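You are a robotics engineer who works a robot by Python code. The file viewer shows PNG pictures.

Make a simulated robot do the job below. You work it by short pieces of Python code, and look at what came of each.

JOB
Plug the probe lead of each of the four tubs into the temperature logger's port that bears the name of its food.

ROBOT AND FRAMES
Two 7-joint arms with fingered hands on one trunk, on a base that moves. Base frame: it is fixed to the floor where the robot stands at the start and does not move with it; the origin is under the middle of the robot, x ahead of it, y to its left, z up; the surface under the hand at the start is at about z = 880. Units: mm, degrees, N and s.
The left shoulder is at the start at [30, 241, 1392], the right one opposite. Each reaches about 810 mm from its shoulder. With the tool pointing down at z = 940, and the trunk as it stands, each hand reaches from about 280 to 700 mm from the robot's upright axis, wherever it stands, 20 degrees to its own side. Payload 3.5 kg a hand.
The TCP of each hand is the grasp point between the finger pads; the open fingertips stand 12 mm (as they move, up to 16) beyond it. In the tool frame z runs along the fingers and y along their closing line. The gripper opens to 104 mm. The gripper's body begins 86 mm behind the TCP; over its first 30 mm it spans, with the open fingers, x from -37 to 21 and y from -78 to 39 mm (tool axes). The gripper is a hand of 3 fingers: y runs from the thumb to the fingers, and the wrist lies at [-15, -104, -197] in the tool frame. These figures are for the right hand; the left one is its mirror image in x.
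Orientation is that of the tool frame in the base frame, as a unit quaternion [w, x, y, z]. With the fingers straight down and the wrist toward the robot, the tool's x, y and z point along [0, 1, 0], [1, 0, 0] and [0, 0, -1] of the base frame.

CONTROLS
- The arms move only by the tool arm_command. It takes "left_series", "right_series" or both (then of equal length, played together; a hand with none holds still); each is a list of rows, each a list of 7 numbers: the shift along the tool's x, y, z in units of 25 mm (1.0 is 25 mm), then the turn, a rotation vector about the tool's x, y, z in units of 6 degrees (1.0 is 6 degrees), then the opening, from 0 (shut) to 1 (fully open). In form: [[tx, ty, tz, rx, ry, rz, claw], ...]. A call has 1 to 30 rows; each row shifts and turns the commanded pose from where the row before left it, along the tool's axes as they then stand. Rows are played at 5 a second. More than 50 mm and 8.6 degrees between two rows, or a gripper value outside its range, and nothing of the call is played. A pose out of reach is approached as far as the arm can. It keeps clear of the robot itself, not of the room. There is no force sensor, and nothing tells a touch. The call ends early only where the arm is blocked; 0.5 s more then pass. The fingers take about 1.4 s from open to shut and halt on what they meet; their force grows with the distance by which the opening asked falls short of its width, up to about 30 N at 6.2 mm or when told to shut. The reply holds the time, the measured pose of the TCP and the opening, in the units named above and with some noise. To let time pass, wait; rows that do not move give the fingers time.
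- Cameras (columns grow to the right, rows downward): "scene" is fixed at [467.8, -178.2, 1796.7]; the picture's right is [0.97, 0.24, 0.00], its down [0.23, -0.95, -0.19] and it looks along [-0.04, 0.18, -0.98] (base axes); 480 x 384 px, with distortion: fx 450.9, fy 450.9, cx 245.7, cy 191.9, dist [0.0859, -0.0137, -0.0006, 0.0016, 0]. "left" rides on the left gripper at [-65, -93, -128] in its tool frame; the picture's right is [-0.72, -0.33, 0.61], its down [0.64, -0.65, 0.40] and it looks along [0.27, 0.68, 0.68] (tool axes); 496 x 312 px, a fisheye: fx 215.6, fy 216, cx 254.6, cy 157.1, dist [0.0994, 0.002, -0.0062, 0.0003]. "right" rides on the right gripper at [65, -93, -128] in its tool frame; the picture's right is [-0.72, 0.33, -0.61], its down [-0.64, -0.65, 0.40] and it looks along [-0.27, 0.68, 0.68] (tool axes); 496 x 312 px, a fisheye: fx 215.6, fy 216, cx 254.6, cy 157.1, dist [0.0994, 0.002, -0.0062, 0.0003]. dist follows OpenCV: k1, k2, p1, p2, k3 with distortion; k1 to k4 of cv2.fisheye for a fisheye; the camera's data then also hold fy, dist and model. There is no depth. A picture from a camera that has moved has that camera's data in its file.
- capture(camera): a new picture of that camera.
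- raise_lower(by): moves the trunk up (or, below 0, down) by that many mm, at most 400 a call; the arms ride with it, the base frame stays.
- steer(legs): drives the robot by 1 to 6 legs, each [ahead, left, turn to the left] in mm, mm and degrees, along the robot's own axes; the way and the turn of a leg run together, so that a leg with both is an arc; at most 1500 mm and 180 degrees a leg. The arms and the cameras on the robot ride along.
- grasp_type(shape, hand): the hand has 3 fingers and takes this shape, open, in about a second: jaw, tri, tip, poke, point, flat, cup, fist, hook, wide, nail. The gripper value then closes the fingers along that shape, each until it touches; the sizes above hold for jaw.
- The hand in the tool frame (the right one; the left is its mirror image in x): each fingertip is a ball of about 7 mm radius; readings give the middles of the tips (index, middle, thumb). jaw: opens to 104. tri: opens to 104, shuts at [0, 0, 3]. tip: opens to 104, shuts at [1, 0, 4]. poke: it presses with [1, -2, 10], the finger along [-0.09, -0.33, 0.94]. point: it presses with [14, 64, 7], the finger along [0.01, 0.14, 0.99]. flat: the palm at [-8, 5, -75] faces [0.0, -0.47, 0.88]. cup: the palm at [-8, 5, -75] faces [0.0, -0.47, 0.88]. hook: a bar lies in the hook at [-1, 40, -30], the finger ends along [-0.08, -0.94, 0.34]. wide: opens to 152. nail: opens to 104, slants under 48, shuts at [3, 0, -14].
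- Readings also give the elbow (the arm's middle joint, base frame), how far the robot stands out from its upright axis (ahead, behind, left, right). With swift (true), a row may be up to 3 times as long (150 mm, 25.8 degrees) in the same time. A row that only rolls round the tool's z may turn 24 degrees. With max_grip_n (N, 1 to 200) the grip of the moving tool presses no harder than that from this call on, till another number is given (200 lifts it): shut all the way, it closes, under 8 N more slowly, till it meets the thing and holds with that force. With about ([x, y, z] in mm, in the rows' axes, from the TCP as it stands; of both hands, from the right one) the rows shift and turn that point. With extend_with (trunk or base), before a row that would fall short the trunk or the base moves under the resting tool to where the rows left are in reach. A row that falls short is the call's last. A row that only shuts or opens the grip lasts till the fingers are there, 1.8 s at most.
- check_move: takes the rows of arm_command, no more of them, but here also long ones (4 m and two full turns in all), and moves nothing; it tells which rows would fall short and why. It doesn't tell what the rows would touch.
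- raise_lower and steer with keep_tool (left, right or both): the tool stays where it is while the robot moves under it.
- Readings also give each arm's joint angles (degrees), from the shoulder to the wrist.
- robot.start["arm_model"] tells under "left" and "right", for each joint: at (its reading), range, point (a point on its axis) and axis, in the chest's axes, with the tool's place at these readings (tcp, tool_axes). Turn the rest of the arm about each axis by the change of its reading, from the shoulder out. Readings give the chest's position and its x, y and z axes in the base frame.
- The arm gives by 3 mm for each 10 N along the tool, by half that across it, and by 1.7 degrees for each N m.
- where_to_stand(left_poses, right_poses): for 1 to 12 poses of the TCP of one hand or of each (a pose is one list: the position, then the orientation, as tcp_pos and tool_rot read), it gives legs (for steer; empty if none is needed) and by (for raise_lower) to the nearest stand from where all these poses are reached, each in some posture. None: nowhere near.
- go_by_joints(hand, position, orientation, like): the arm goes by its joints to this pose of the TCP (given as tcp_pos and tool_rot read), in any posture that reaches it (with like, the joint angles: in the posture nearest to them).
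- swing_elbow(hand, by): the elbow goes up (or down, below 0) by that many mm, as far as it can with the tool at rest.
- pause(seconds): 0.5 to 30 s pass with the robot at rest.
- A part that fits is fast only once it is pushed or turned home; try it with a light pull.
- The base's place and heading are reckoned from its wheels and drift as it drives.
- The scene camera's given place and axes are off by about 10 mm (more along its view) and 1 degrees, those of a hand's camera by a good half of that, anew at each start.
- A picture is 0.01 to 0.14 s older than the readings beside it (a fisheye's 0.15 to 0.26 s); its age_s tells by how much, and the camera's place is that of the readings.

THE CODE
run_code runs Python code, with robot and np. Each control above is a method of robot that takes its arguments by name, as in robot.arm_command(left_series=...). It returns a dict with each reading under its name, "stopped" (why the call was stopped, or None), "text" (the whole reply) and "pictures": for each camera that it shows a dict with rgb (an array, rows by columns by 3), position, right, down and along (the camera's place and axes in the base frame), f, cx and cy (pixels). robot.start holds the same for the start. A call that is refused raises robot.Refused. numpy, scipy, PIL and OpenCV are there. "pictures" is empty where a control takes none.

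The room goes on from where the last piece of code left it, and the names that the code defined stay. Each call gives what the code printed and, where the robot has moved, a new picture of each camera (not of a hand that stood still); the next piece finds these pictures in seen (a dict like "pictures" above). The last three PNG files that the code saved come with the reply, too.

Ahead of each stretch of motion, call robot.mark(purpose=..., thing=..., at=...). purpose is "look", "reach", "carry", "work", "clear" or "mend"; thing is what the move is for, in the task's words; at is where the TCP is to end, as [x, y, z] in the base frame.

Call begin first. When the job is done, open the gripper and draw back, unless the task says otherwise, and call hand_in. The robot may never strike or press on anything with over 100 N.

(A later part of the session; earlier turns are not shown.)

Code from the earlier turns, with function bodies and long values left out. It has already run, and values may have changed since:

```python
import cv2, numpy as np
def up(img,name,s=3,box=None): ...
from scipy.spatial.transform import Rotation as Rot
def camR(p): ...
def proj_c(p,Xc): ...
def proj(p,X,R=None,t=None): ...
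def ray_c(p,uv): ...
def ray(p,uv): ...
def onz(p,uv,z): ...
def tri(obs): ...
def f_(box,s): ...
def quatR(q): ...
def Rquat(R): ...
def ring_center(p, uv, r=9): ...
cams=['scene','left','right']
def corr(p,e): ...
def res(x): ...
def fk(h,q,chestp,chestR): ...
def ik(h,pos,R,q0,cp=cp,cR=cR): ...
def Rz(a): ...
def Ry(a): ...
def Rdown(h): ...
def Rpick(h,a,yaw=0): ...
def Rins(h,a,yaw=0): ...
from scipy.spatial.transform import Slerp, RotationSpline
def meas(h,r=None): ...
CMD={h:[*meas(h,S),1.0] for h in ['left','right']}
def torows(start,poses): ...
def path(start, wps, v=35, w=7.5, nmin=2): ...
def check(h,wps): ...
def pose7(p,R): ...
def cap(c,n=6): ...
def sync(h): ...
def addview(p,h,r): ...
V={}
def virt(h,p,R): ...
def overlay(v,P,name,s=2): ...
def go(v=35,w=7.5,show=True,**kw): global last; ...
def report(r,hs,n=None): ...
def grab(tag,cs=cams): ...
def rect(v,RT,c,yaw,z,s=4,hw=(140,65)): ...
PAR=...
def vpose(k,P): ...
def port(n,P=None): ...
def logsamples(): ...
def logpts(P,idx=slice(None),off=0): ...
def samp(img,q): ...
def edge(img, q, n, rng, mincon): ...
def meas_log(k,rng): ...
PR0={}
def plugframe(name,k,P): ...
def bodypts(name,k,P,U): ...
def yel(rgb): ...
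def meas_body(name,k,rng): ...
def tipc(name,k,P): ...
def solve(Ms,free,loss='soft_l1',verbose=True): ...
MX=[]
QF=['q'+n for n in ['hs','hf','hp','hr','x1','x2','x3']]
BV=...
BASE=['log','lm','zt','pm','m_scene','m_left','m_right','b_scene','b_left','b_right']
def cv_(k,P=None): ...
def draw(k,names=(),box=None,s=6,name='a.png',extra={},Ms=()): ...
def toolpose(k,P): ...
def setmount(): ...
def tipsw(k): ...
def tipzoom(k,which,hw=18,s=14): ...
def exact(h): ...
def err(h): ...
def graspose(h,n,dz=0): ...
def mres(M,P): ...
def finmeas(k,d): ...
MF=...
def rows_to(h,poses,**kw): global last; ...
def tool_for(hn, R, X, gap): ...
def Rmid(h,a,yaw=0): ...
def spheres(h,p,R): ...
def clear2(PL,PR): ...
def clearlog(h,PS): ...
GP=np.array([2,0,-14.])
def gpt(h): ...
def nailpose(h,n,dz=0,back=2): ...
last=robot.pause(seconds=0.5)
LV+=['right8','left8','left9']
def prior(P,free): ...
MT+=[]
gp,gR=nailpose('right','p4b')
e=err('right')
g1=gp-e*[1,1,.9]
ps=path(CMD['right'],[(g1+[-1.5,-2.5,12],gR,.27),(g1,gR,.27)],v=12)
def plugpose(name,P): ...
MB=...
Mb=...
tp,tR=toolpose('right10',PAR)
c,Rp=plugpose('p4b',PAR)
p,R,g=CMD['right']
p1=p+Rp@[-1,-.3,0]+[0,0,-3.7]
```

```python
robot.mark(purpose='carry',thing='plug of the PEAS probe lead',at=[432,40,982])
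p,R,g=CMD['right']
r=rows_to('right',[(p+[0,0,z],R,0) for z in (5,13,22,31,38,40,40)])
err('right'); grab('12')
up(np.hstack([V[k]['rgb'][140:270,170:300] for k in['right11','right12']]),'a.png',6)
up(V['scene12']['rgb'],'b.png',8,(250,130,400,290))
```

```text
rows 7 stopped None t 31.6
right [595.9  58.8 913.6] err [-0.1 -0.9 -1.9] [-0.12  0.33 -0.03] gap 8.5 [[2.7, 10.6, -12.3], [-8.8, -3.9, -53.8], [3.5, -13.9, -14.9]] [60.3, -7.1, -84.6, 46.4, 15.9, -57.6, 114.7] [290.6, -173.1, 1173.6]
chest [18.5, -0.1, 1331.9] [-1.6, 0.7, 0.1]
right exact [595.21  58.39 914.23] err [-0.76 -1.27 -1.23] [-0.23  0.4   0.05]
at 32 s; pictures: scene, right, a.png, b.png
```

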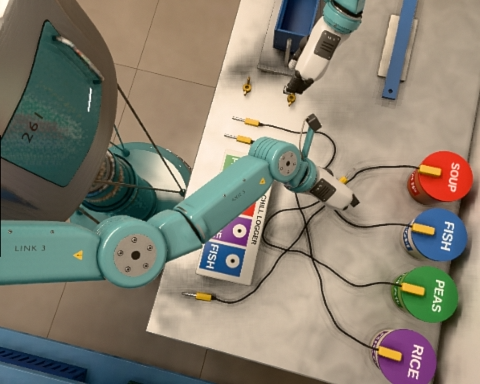

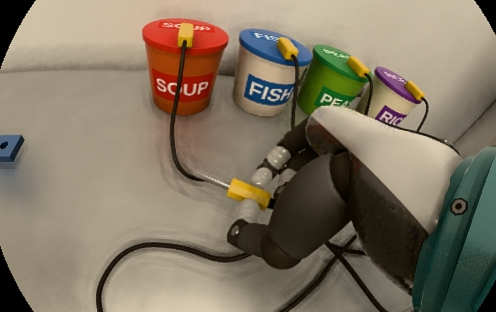

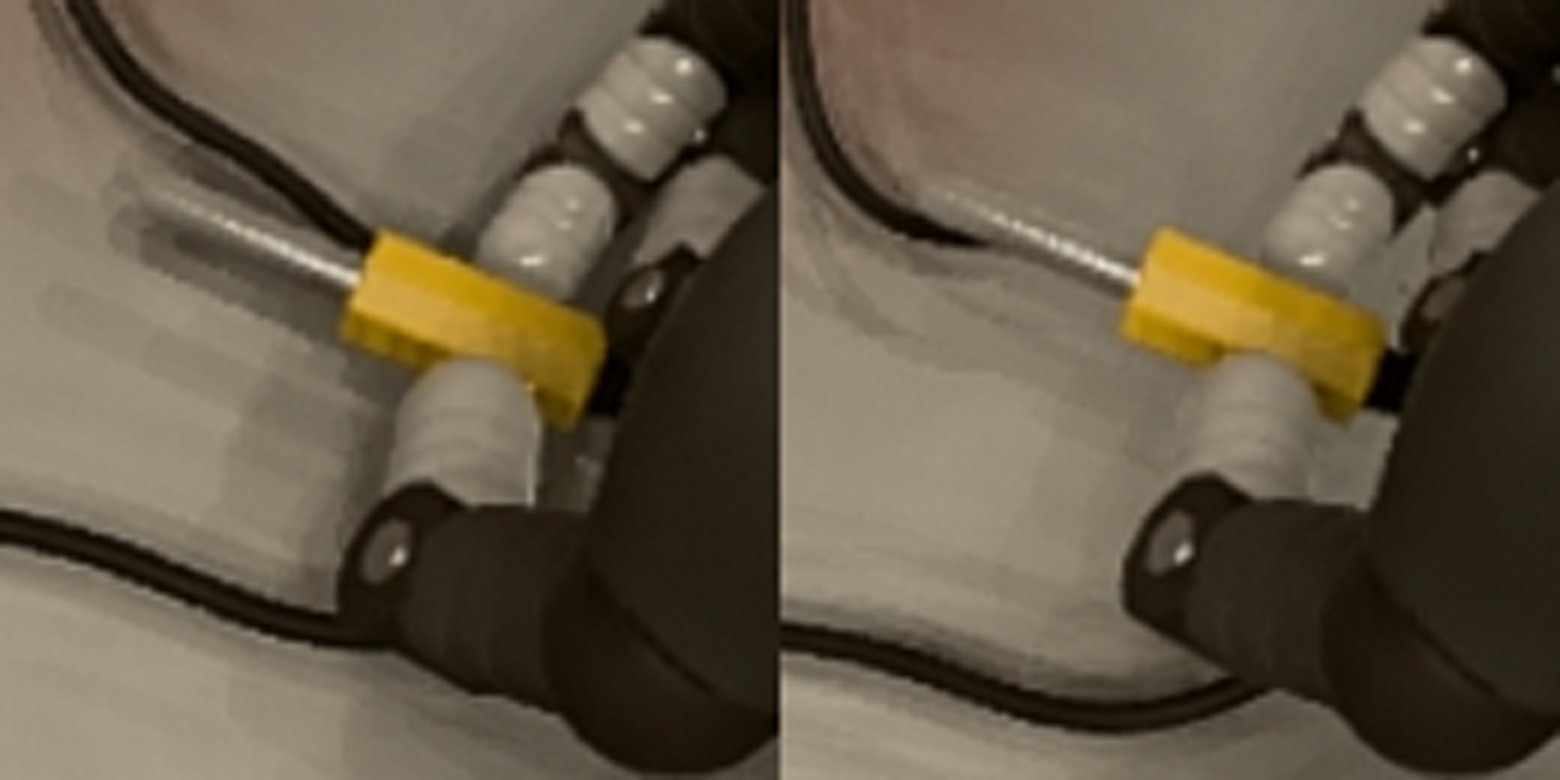

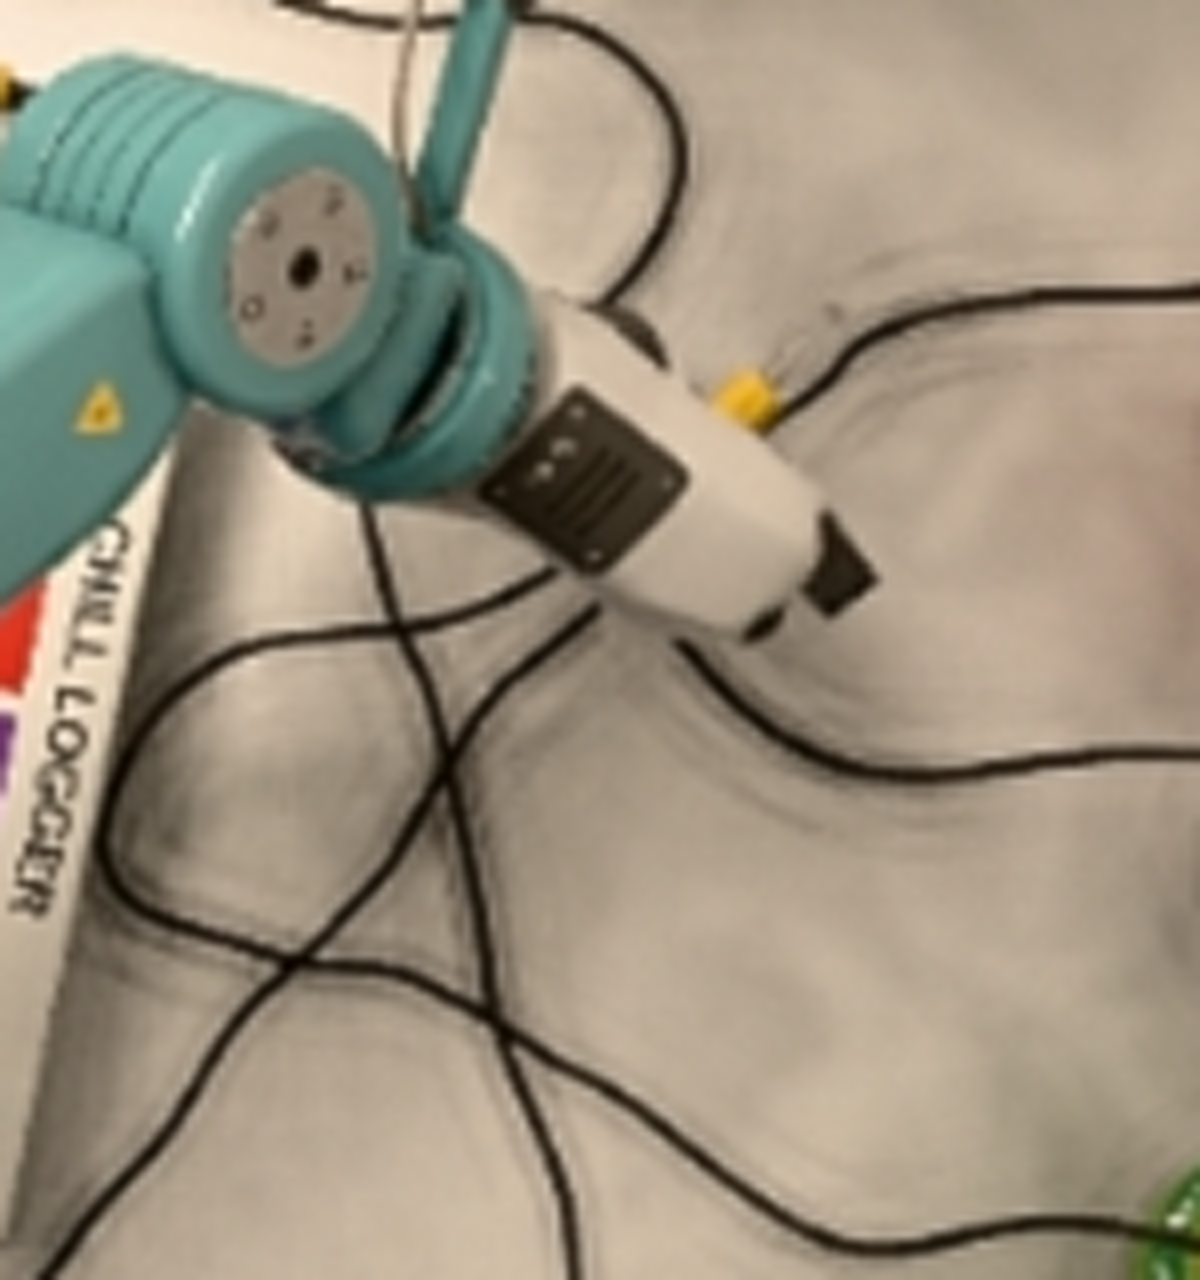

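```python
g=f_((250,130),8); g6=f_((170,140),6)
def curve_z(ka,pa,kb,pb,zs=np.arange(870,1000,.5)):
    pb=np.array(pb); t=np.linspace(0,len(pb)-1,400); cb=np.c_[np.interp(t,range(len(pb)),pb[:,0]),np.interp(t,range(len(pb)),pb[:,1])]
    A=cv_(ka);B=cv_(kb)
    for uv in pa:
        X=np.array([onz(A,uv,z) for z in zs]); d=np.linalg.norm(proj(B,X)[:,None]-cb[None],axis=2).min(1); i=d.argmin(); print(X[i].round(1),d[i].round(2))
curve_z('scene12',[g(*u) for u in [(780,415),(820,385),(860,350),(920,322),(1000,303)]],'right12',[g6(u-780,v) for u,v in [(995,245),(950,235),(900,222),(850,188),(815,130),(800,60),(797,0)]])
im=V['right12']['rgb'].astype(float); im=np.clip((im/255)**.75*290,0,255).astype(np.uint8)
up(im,'a.png',9,(165,130,305,260)); up(V['left12']['rgb'],'b.png',3)
```

```text
[613.2  77.2 896. ] 16.74
[620.5  85.7 902.5] 2.17
[629.5  99.  897. ] 0.04
[643.2 110.5 895.5] 0.04
[659.1 115.8 910. ] 0.04
at 32 s; pictures: a.png, b.png
```

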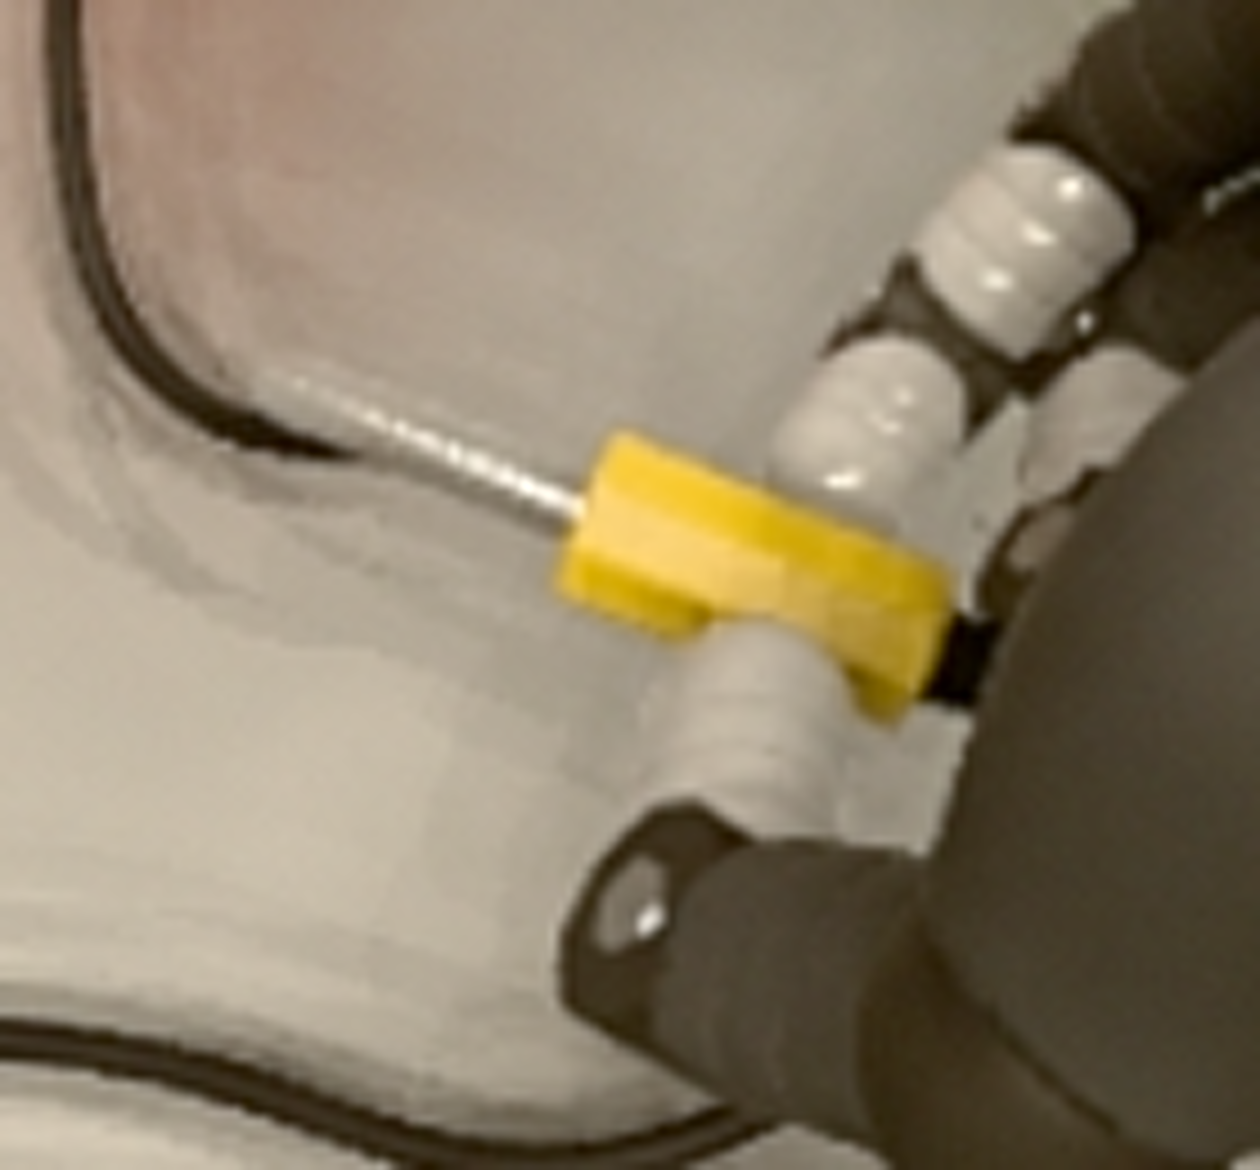

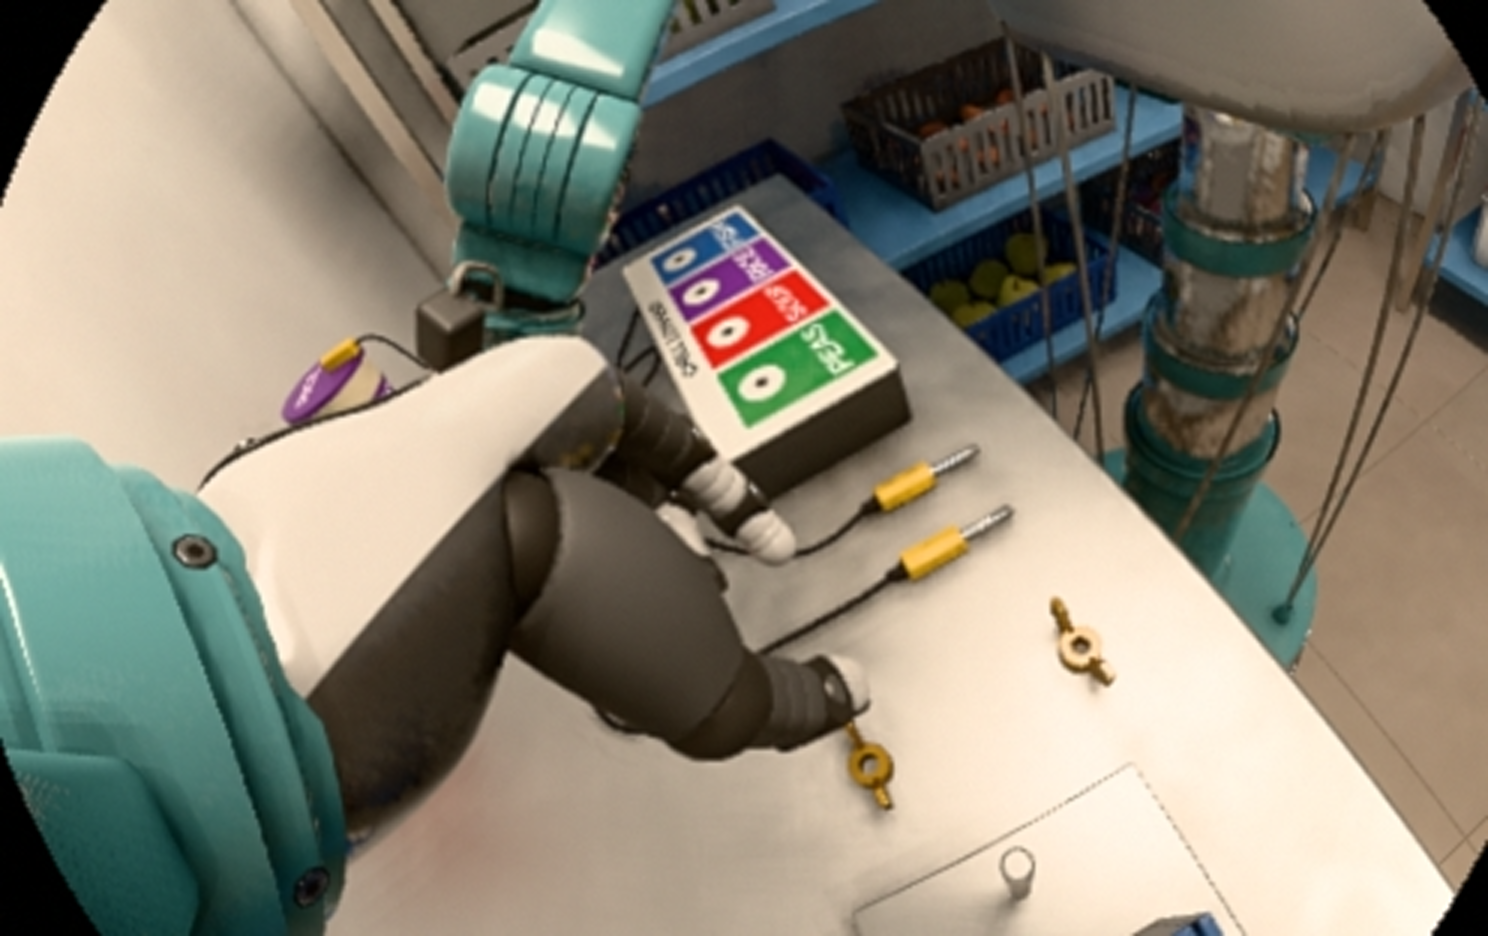

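```python
p,R,g=CMD['right']; d=Rp@[-12,6,0]
robot.mark(purpose='mend',thing='SOUP lead caught beside the PEAS plug',at=(p+d+[0,0,-39]).round().tolist())
lo=p+d+[0,0,-39.3]
r=rows_to('right',[(p+d*.4+[0,0,-10],R,0),(p+d*.8+[0,0,-24],R,0),(p+d+[0,0,-35],R,0),(lo,R,0),(lo,R,0),(lo,R,.29),(lo+Rp@[0,5,2],R,.29),(lo+Rp@[0,5,2],R,.29),(lo+Rp@[0,5,2],R,.29)])
err('right'); grab('13')
_=draw('right13',[],(160,125,310,270),7,'a.png',tipsw('right13'))
```

```text
rows 9 stopped None t 33.8
right [604.9  64.5 875.6] err [-6.8  0.5 -2.6] [0.01 0.5  0.18] gap 29.9 [[1.6, 23.3, -13.8], [-9.2, -3.9, -47.3], [1.6, -22.9, -14.2]] [60.1, -22.9, -96.5, 11.5, 28.0, -37.7, 112.3] [260.6, -97.4, 1184.8]
chest [18.5, -0.1, 1332.4] [-1.6, 0.7, 0.1]
right exact [604.54  62.43 875.99] err [-7.12 -1.57 -2.17] [-0.08  0.41  0.09]
at 34 s; pictures: scene, right, a.png
```

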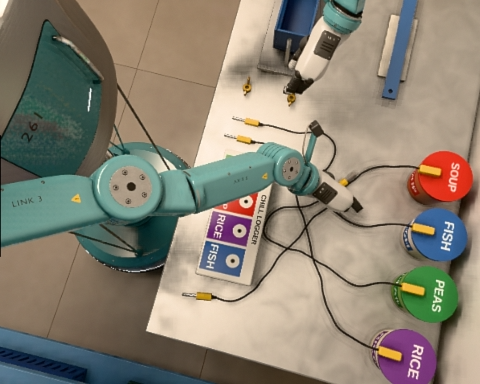

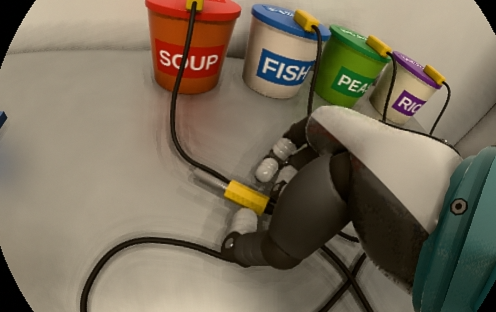

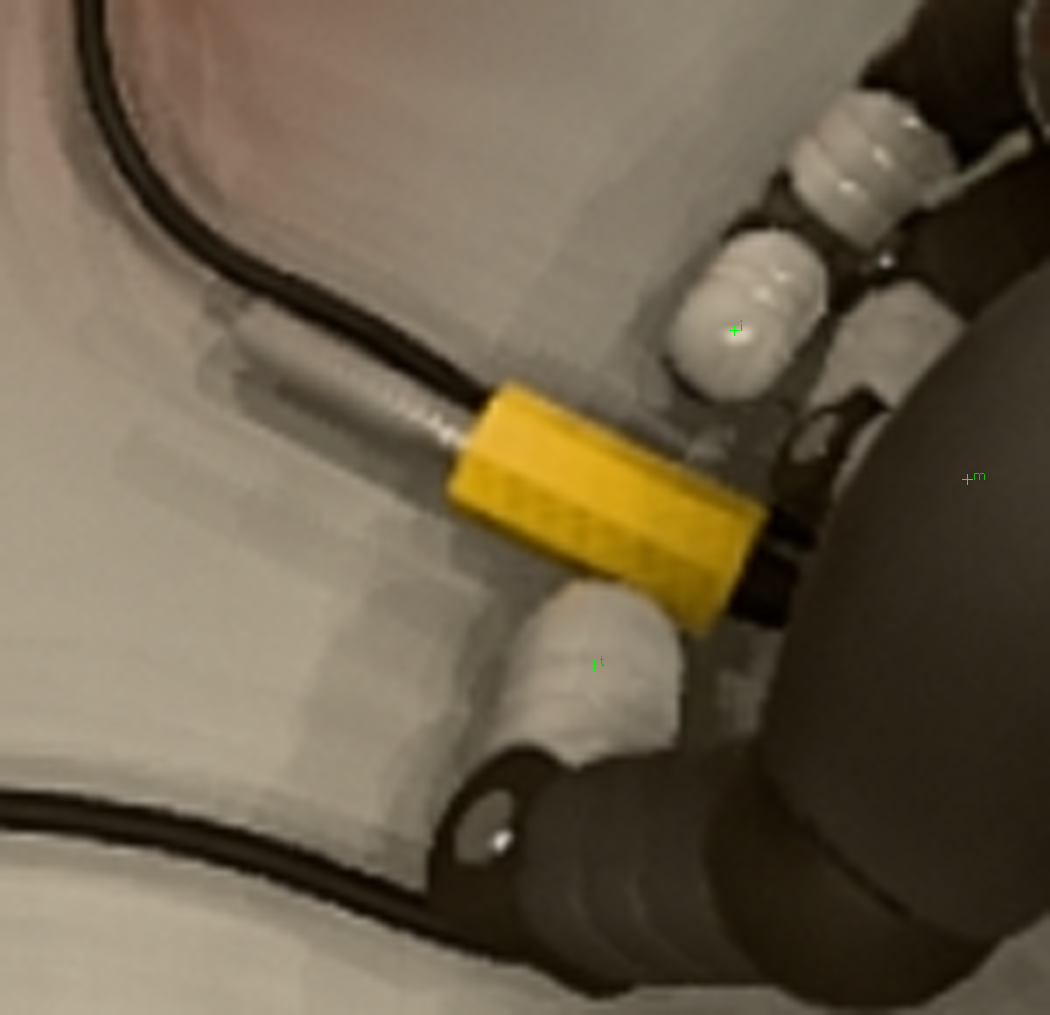

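```python
g=f_((160,125),7)
c=onz(cv_('right13'),g(605,507),887.6); t=onz(cv_('right13'),g(262,330),887.6)
PAR['p4c']=np.array([c[0],c[1],np.degrees(np.arctan2(c[1]-t[1],c[0]-t[0]))]); print(PAR['p4c'])
for rng in [2.5,1.5]:
    Mb=[meas_body('p4c','right13',rng)]; s=solve(Mb,['p4c'])
c,Rp=plugpose('p4c',PAR)
print({n:(Rp.T@(X-c)).round(1) for n,X in tipsw('right13').items()})
print('FISH',[(Rp.T@(onz(cv_('right13'),g(*uv),882.6)-c)).round(1) for uv in [(0,808),(250,850),(430,915),(520,950)]])
print('SOUP',[(Rp.T@(onz(cv_('right13'),g(*uv),882.6)-c)).round(1) for uv in [(250,280),(400,355),(480,402),(790,525)]])
draw('right13',['p4c'],(190,155,290,235),11,'a.png',Ms=Mb); up(V['scene13']['rgb'],'b.png',6,(170,100,400,320))
```

```text
[ 600.9901243   65.5974805 -123.9869528]
p4c [ 601.53   65.31 -123.25] [0.08 0.1  0.47]
p4c [ 601.48   65.28 -123.41] [0.08 0.1  0.46]
{'i': array([ 4.2, 27.6,  1.7]), 'm': array([28.9,  1.4, 27.8]), 't': array([  5.9, -18.5,   2.4])}
FISH [array([-36.1, -55.6,  -4.7]), array([-14.6, -47.6,  -4.7]), array([  2.5, -45.3,  -4.7]), array([ 11.1, -44.5,  -4.7])]
SOUP [array([-47.5,   8.2,  -4.7]), array([-28.1,   8.4,  -4.7]), array([-17.6,   7.6,  -4.7]), array([19.2, 11.1, -4.7])]
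at 34 s; pictures: a.png, b.png
```

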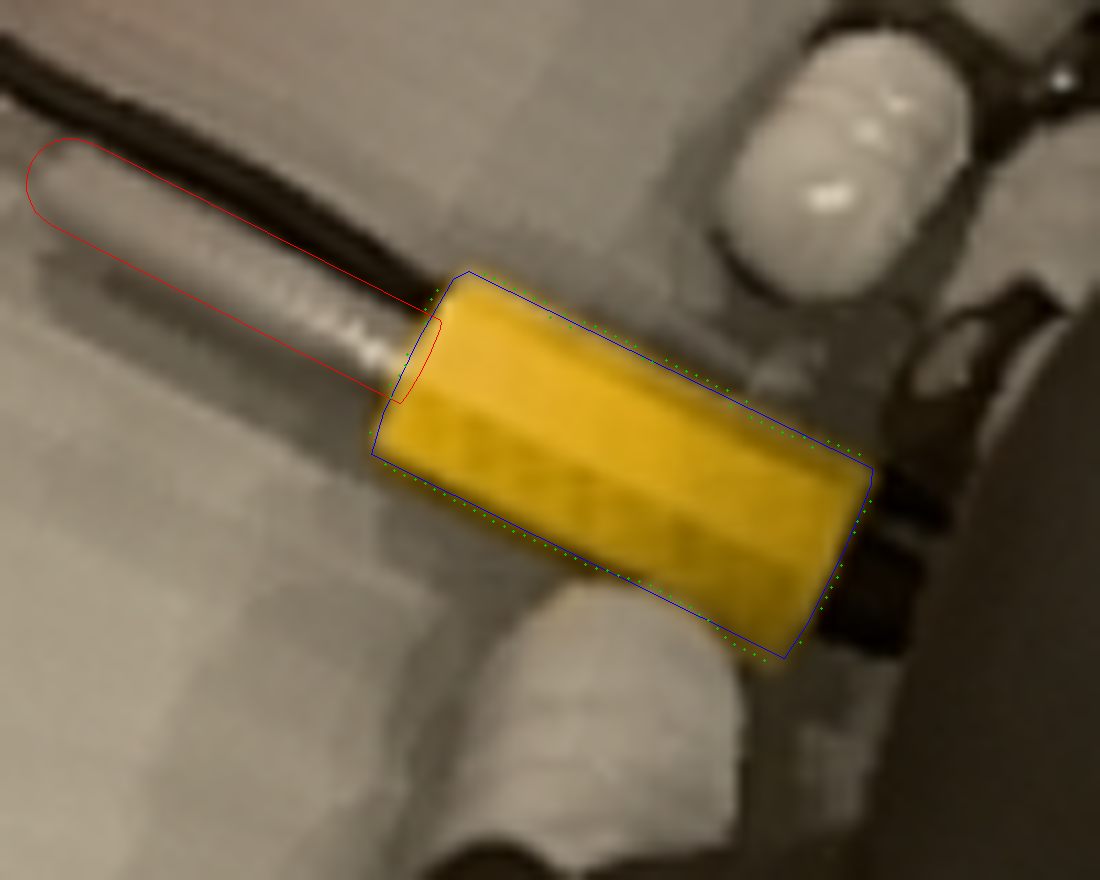

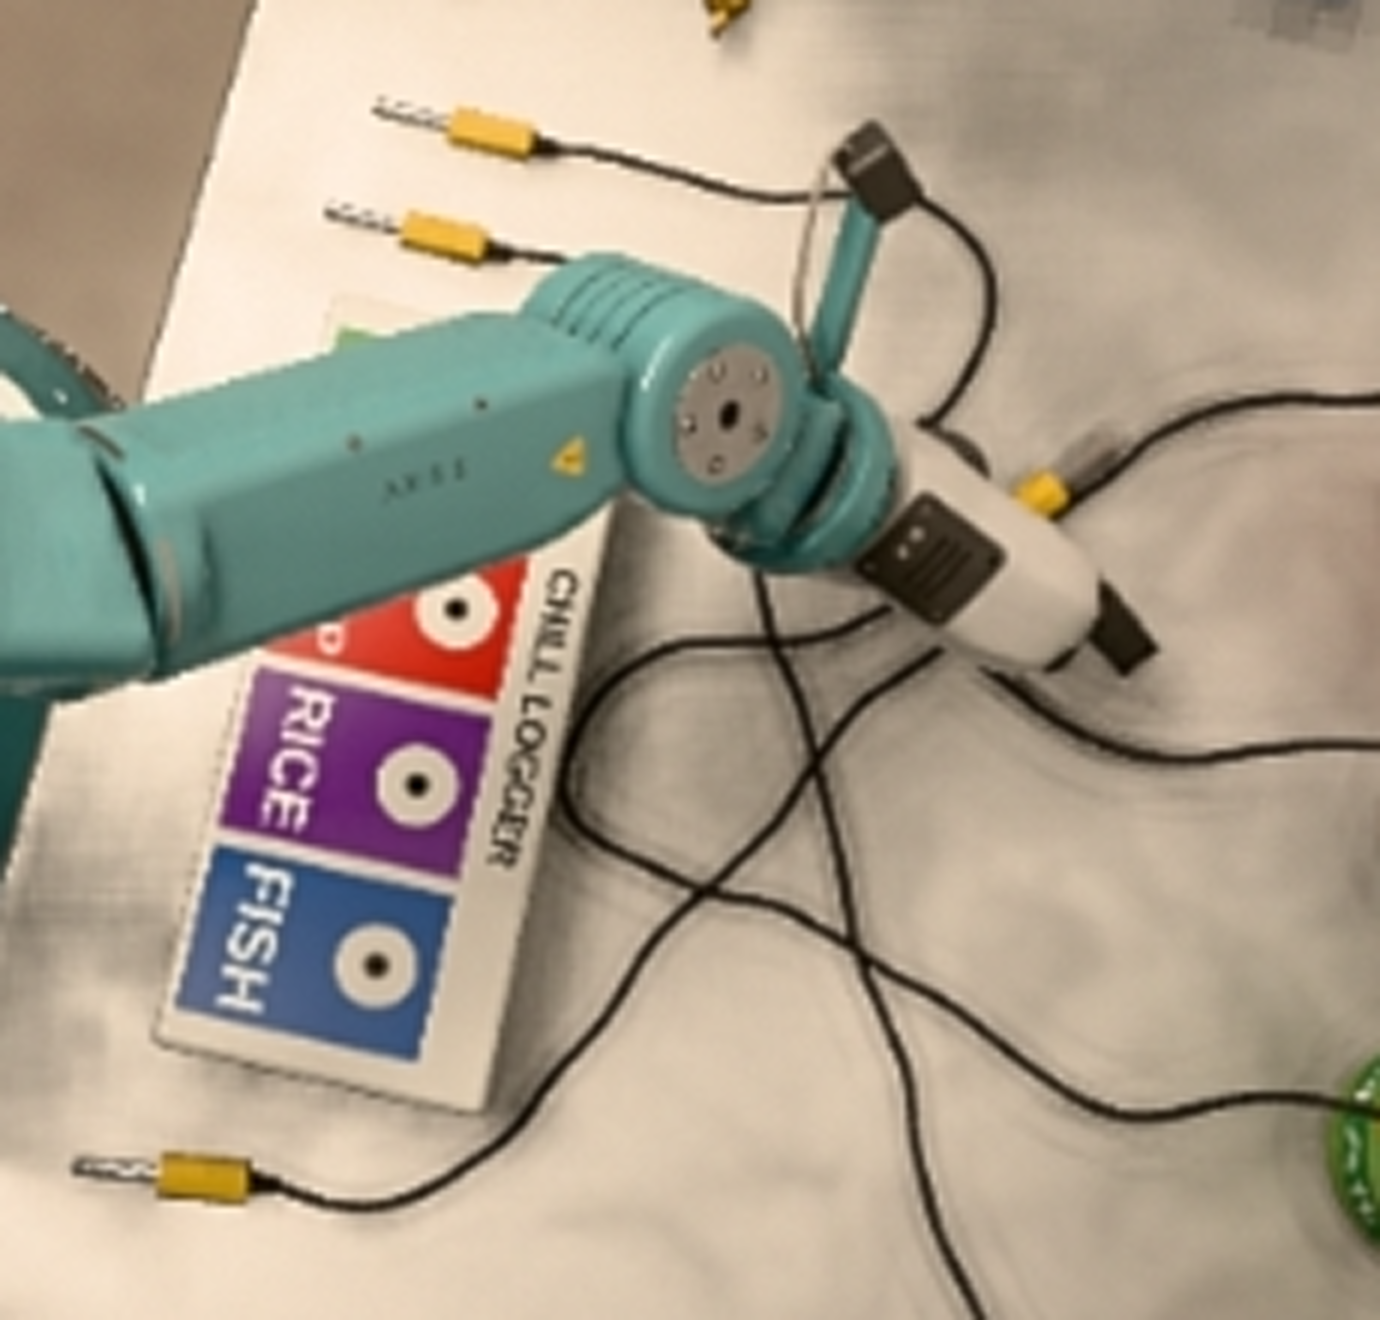

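```python
print(last['text'])
print(robot.check_move(right_series=[[0,0,0,0,0,0,.29]])['text'])
p,R,_g=CMD['right']; print([(p+R@t).round(1) for t in V['right13']['tips']]); print(tipsw('right13'))
```

```text
time: 33.8
left_tcp_pos: [445.8, 221.9, 1006.1]
left_tool_rot: [0.002, 0.985, -0.001, -0.173]
left_finger_gap: 35.8
left_shape: tip
left_fingertips: [[0.8, 24.8, 4.3], [9.2, -4.5, -46.7], [-0.1, -25.6, 2.6]]
left_joint angles: [49.9, 28.8, -32.6, 65.4, 84.8, -103.8, -61.3]
left_elbow: [253.0, 372.3, 1163.7]
right_tcp_pos: [604.9, 64.5, 875.6]
right_tool_rot: [-0.108, 0.852, 0.477, 0.185]
right_finger_gap: 29.9
right_shape: nail
right_fingertips: [[1.6, 23.3, -13.8], [-9.2, -3.9, -47.3], [1.6, -22.9, -14.2]]
right_joint angles: [60.1, -22.9, -96.5, 11.5, 28.0, -37.7, 112.3]
right_elbow: [260.6, -97.4, 1184.8]
right hand out of reach, approached as far as the arm can: row 7 (row 7: joint 2 at its end (1 is at the shoulder); short by 7.0 mm and 0.0 degrees)
right joints allow a turn about the tool's z of: [0.0, -50.0]
trunk travel left (down, up): [-427.0, 327.0]
robot x, y, heading: [-1.6, 0.7, 0.1]
stands out: [656.0, 240.0, 445.0, 310.0]
chest position: [18.5, -0.1, 1332.4]
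chest axes: [[0.9988, 0.0, -0.0487], [0.0, 1.0, 0.0], [0.0487, 0.0, 0.9988]]
every row is in reach
right fingertips at the last pose, as now bent (base frame): [[622.0, 49.0, 889.0], [587.0, 43.0, 915.0], [583.0, 73.0, 890.0]]
[array([629.2,  48.1, 891.3]), array([593.5,  41.9, 917.1]), array([589.8,  72.1, 891.7])]
{'i': array([622.20293684,  46.53214253, 889.06767681]), 'm': array([586.68269051,  40.36682399, 915.12589909]), 't': array([582.72976578,  70.53412938, 889.67873673])}
at 34 s; pictures: scene
```

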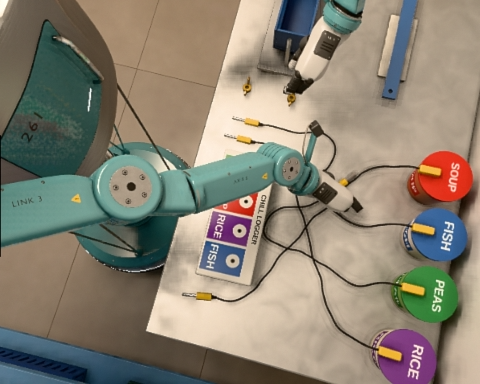

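```python
pe,Re=exact('right'); CMD['right'][0]=pe+[0,2.2,.1]
p,R,_g=CMD['right']; m=p+R@GP
R2=Rpick('right',28,-123.0); m2=m+Rp@[-2.5,-4.5,3.4]; p2=m2-R2@GP
Rm=Slerp([0,1],Rot.from_matrix([R,R2]))(.5).as_matrix()
ps=[(m+Rp@[-1,-1.5,3]-Rm@GP,Rm,.29),(p2,R2,.29),(p2,R2,.29)]
print(check('right',ps))
robot.mark(purpose='mend',thing='plug of the PEAS probe lead',at=p2.round().tolist())
r=rows_to('right',ps); err('right'); grab('14',['right'])
print({n:(Rp.T@(X-c)).round(1) for n,X in tipsw('right14').items()})
```

```text
every row is in reach
right fingertips at the last pose, as now bent (base frame): [[619.0, 53.0, 893.0], [583.0, 47.0, 917.0], [581.0, 78.0, 894.0]]
rows 3 stopped None t 34.7
right [602.6  71.9 880.4] err [-0.   2.2  0.7] [0.19 0.13 0.36] gap 29.9 [[1.6, 23.3, -13.8], [-9.2, -3.9, -47.3], [1.6, -22.9, -14.2]] [61.0, -16.8, -99.1, 24.9, 23.8, -42.4, 122.9] [273.6, -123.6, 1179.8]
chest [18.4, -0.0, 1332.4] [-1.6, 0.7, 0.1]
right exact [603.82  69.62 880.21] err [ 1.19 -0.11  0.49] [0.15 0.2  0.43]
{'i': array([-0.2, 23. ,  5.7]), 'm': array([25.5, -3.7, 30.3]), 't': array([  0.7, -23.2,   6.3])}
at 35 s; pictures: scene, right
```

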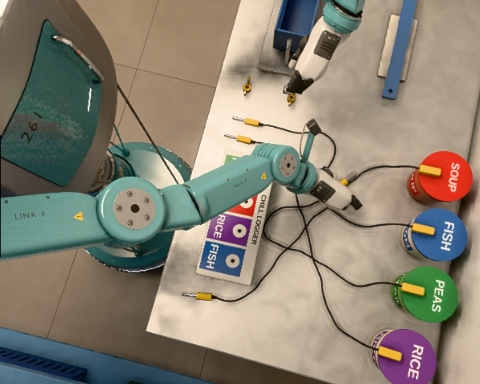

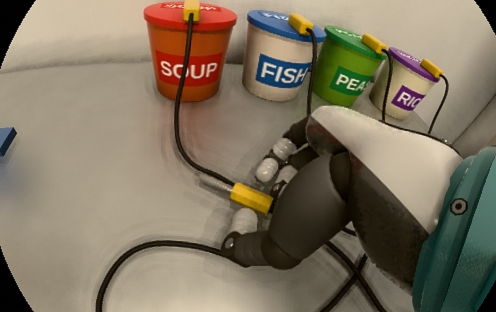

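```python
p,R,_g=CMD['right']
r=rows_to('right',[(p,R,0),(p,R,0)],max_grip_n=3); grab('15',['right'])
r=rows_to('right',[(p+Rp@[k*.25,-k*.3,k],R,0) for k in (4,10,17,22,23,23)]); err('right'); grab('16')
up(np.hstack([V[k]['rgb'][140:270,170:300] for k in['right15','right16']]),'a.png',6)
up(V['scene16']['rgb'],'b.png',8,(250,130,400,290))
```

```text
rows 2 stopped None t 36.4
right [602.4  71.7 880.2] err [-0.2  2.   0.5] [ 0.19  0.31 -0.03] gap 9.0 [[3.5, 10.1, -13.0], [-9.5, -3.0, -51.1], [3.2, -14.7, -15.5]] [61.0, -17.2, -99.0, 24.3, 23.8, -42.6, 123.1] [272.0, -124.0, 1178.5]
chest [18.4, -0.2, 1332.4] [-1.6, 0.7, 0.1]
rows 6 stopped None t 37.7
right [593.9  69.3 902.9] err [0.2 0.6 0.2] [ 0.19  0.31 -0.03] gap 8.4 [[3.5, 10.1, -13.0], [-9.2, -2.8, -53.2], [2.7, -15.2, -13.5]] [61.2, -9.4, -92.0, 42.2, 17.4, -53.1, 123.6] [286.8, -166.6, 1179.6]
chest [18.5, -0.1, 1332.1] [-1.6, 0.7, 0.1]
right exact [595.23  68.69 901.36] err [ 1.53 -0.04 -1.36] [ 0.14  0.17 -0.01]
at 38 s; pictures: scene, right, a.png, b.png
```

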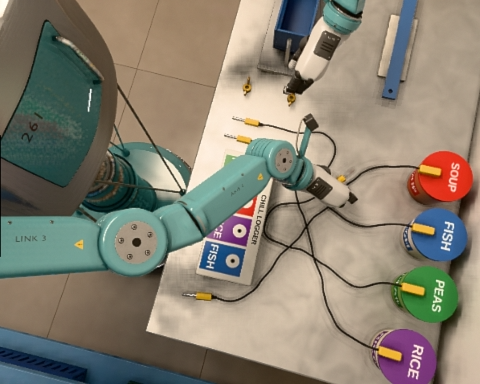

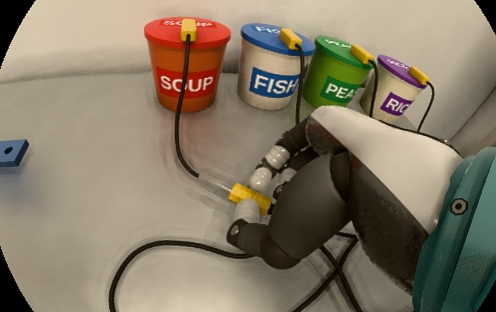

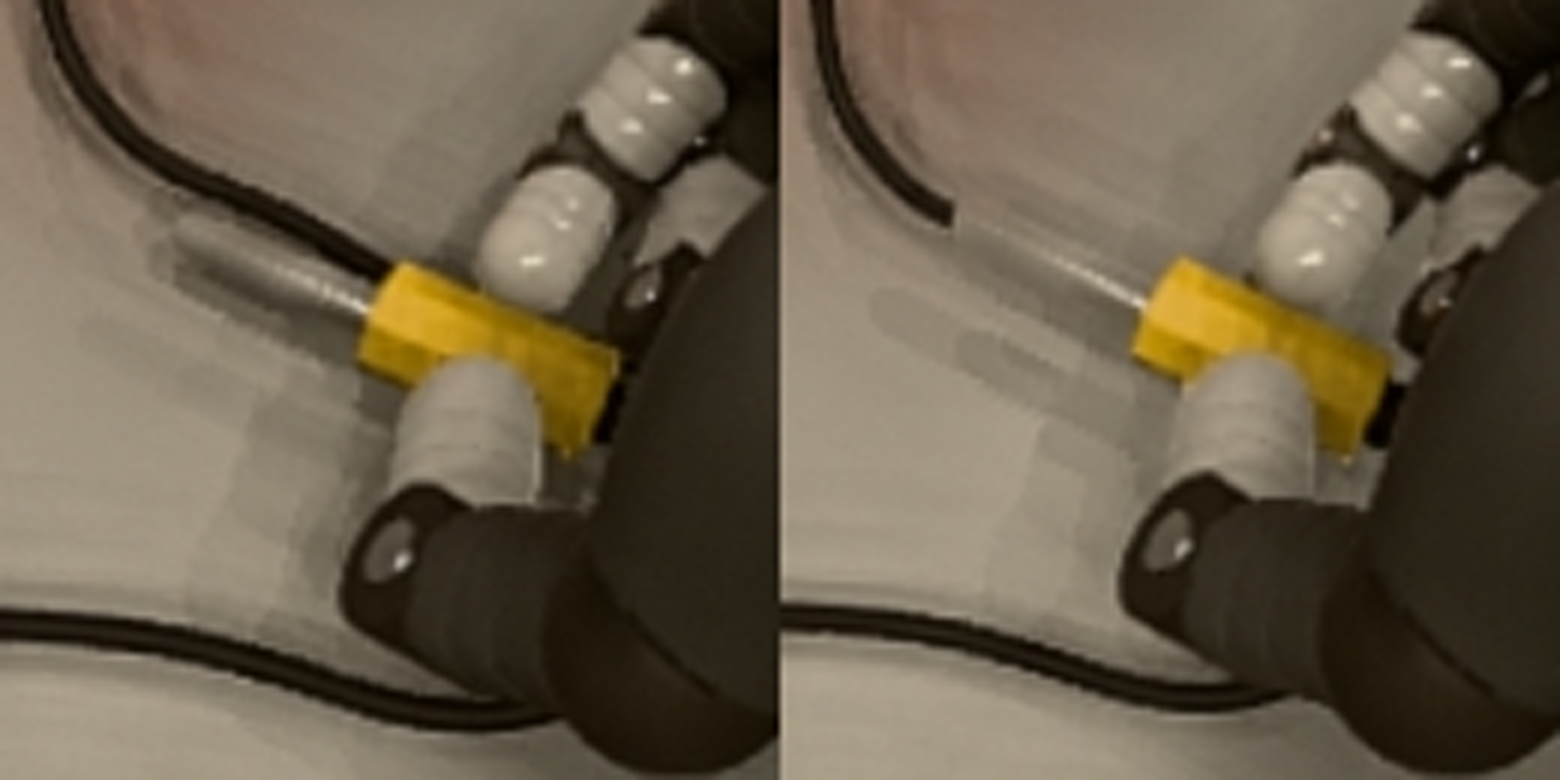

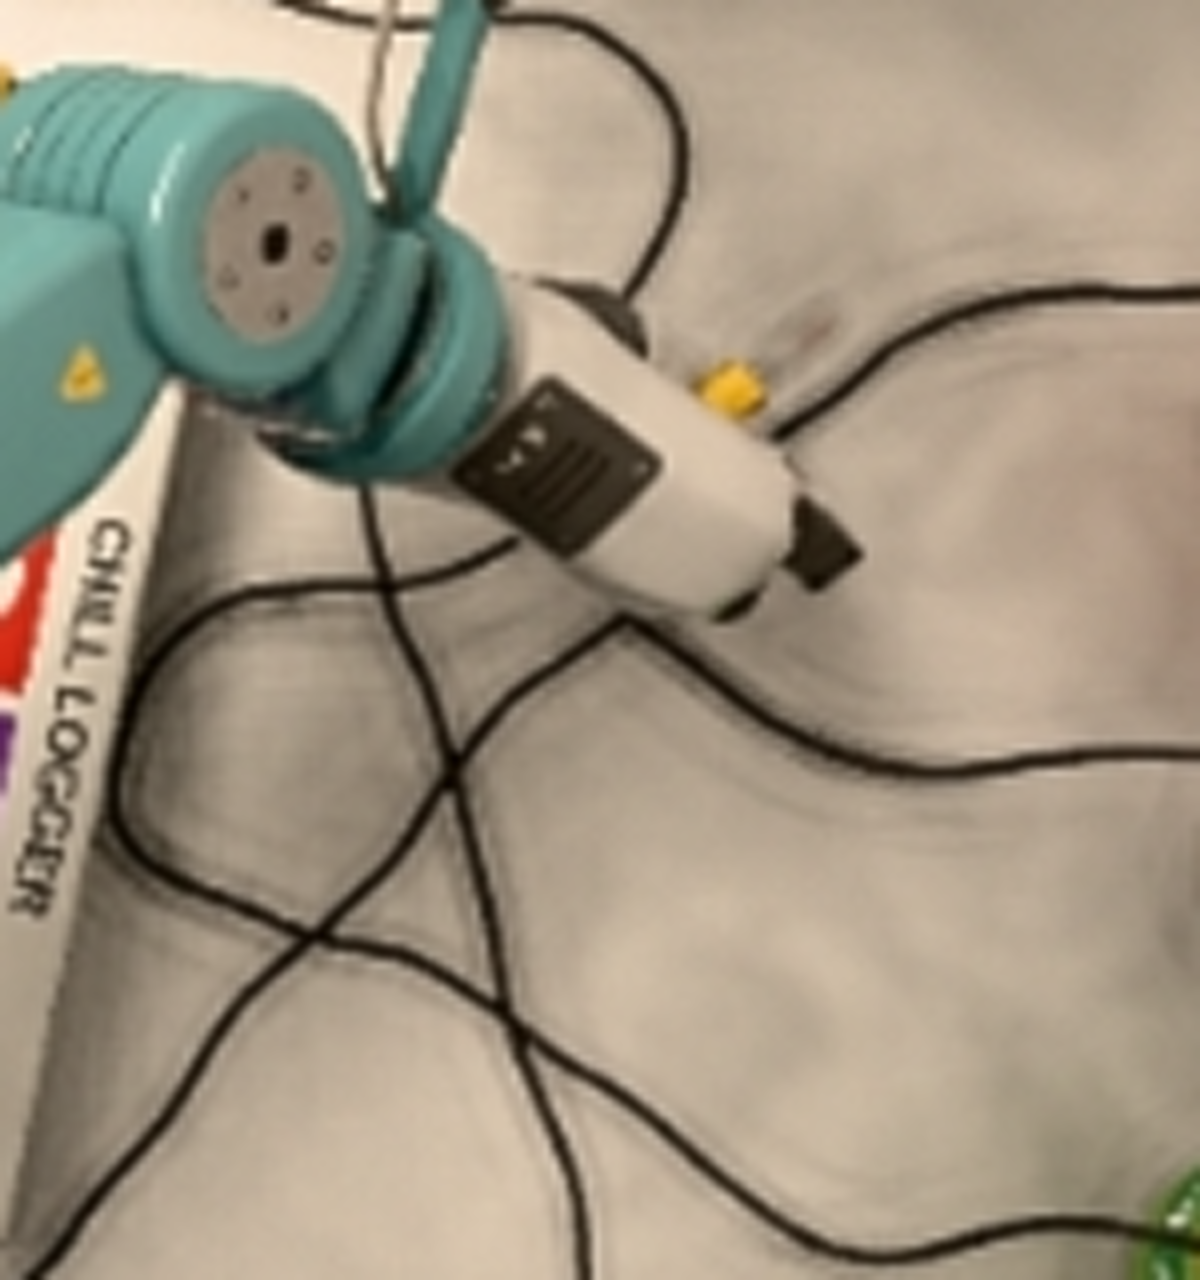

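```python
PAR['p4d']=PAR['p4c'].copy()
for rng in [3,1.5]:
    Mb=[meas_body('p4d','right15',rng)]; s=solve(Mb,['p4d'])
tp,tR=toolpose('right15',PAR); c,Rp=plugpose('p4d',PAR)
PR0['h4']=tR.T@Rp; PAR['h4']=np.r_[tR.T@(c-tp),0,0,0]; print(PAR['h4'],PR0['h4'].round(3))
Ri=Rins('right',28); T=tool_for('h4',Ri,port('peas'),12); print(T)
SL=Slerp([0,1],Rot.from_matrix([CMD['right'][1],Ri]))
wps=[(np.array([570,58,955.]),SL(.17).as_matrix(),0),(np.array([490,42,1003.]),SL(.6).as_matrix(),0),(T+[8,0,12],SL(.93).as_matrix(),0),(T,Ri,0)]
ps=path(CMD['right'],wps,30,7.5); print(len(ps),clear2([CMD['left']]*len(ps),ps),clearlog('right',ps))
robot.mark(purpose='carry',thing='plug of the PEAS probe lead',at=T.round().tolist())
r=go(right=wps,v=30,w=7.5)
last=robot.pause(seconds=0.5); err('right'); grab('17')
a=draw('right17',['h4'],(150,130,290,250),8,'a.png',tipsw('right17'))
up(V['left17']['rgb'],'b.png',10,(195,50,305,150))
```

```text
p4d [ 600.59   67.4  -123.06] [0.09 0.1  0.54]
p4d [ 600.52   67.59 -122.95] [0.09 0.1  0.48]
[ 0.21998713 -1.51365765 -7.98532958  0.          0.          0.        ] [[-0.882  0.004  0.471]
 [ 0.002  1.    -0.005]
 [-0.471 -0.003 -0.882]]
[426.38713124  40.75574241 983.08632837]
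20 [38. 29. 26. 28. 36. 50. 66. 84. 92. 85. 79. 75. 70. 65. 63. 66. 73. 82.
 91. 96.] [32. 49. 62. 57. 54. 52. 51. 53. 55. 58. 60. 60. 61. 61. 61. 60. 59. 57.
 51. 47.]
rows 20 stopped None t 42.2
right [428.4  39.2 983.9] err [ 2.  -1.6  0.8] [-0.12  0.25  0.2 ] gap 8.3 [[3.5, 10.1, -13.0], [-9.2, -2.8, -53.2], [2.7, -15.2, -13.5]] [79.5, 13.6, -127.9, 111.7, -20.3, -62.9, 42.2] [323.5, -288.3, 1245.5]
chest [18.5, 0.1, 1332.4] [-1.6, 0.7, 0.1]
right exact [429.43  39.32 982.74] err [ 3.04 -1.43 -0.34] [-0.03  0.22  0.16]
at 43 s; pictures: scene, right, a.png, b.png
```

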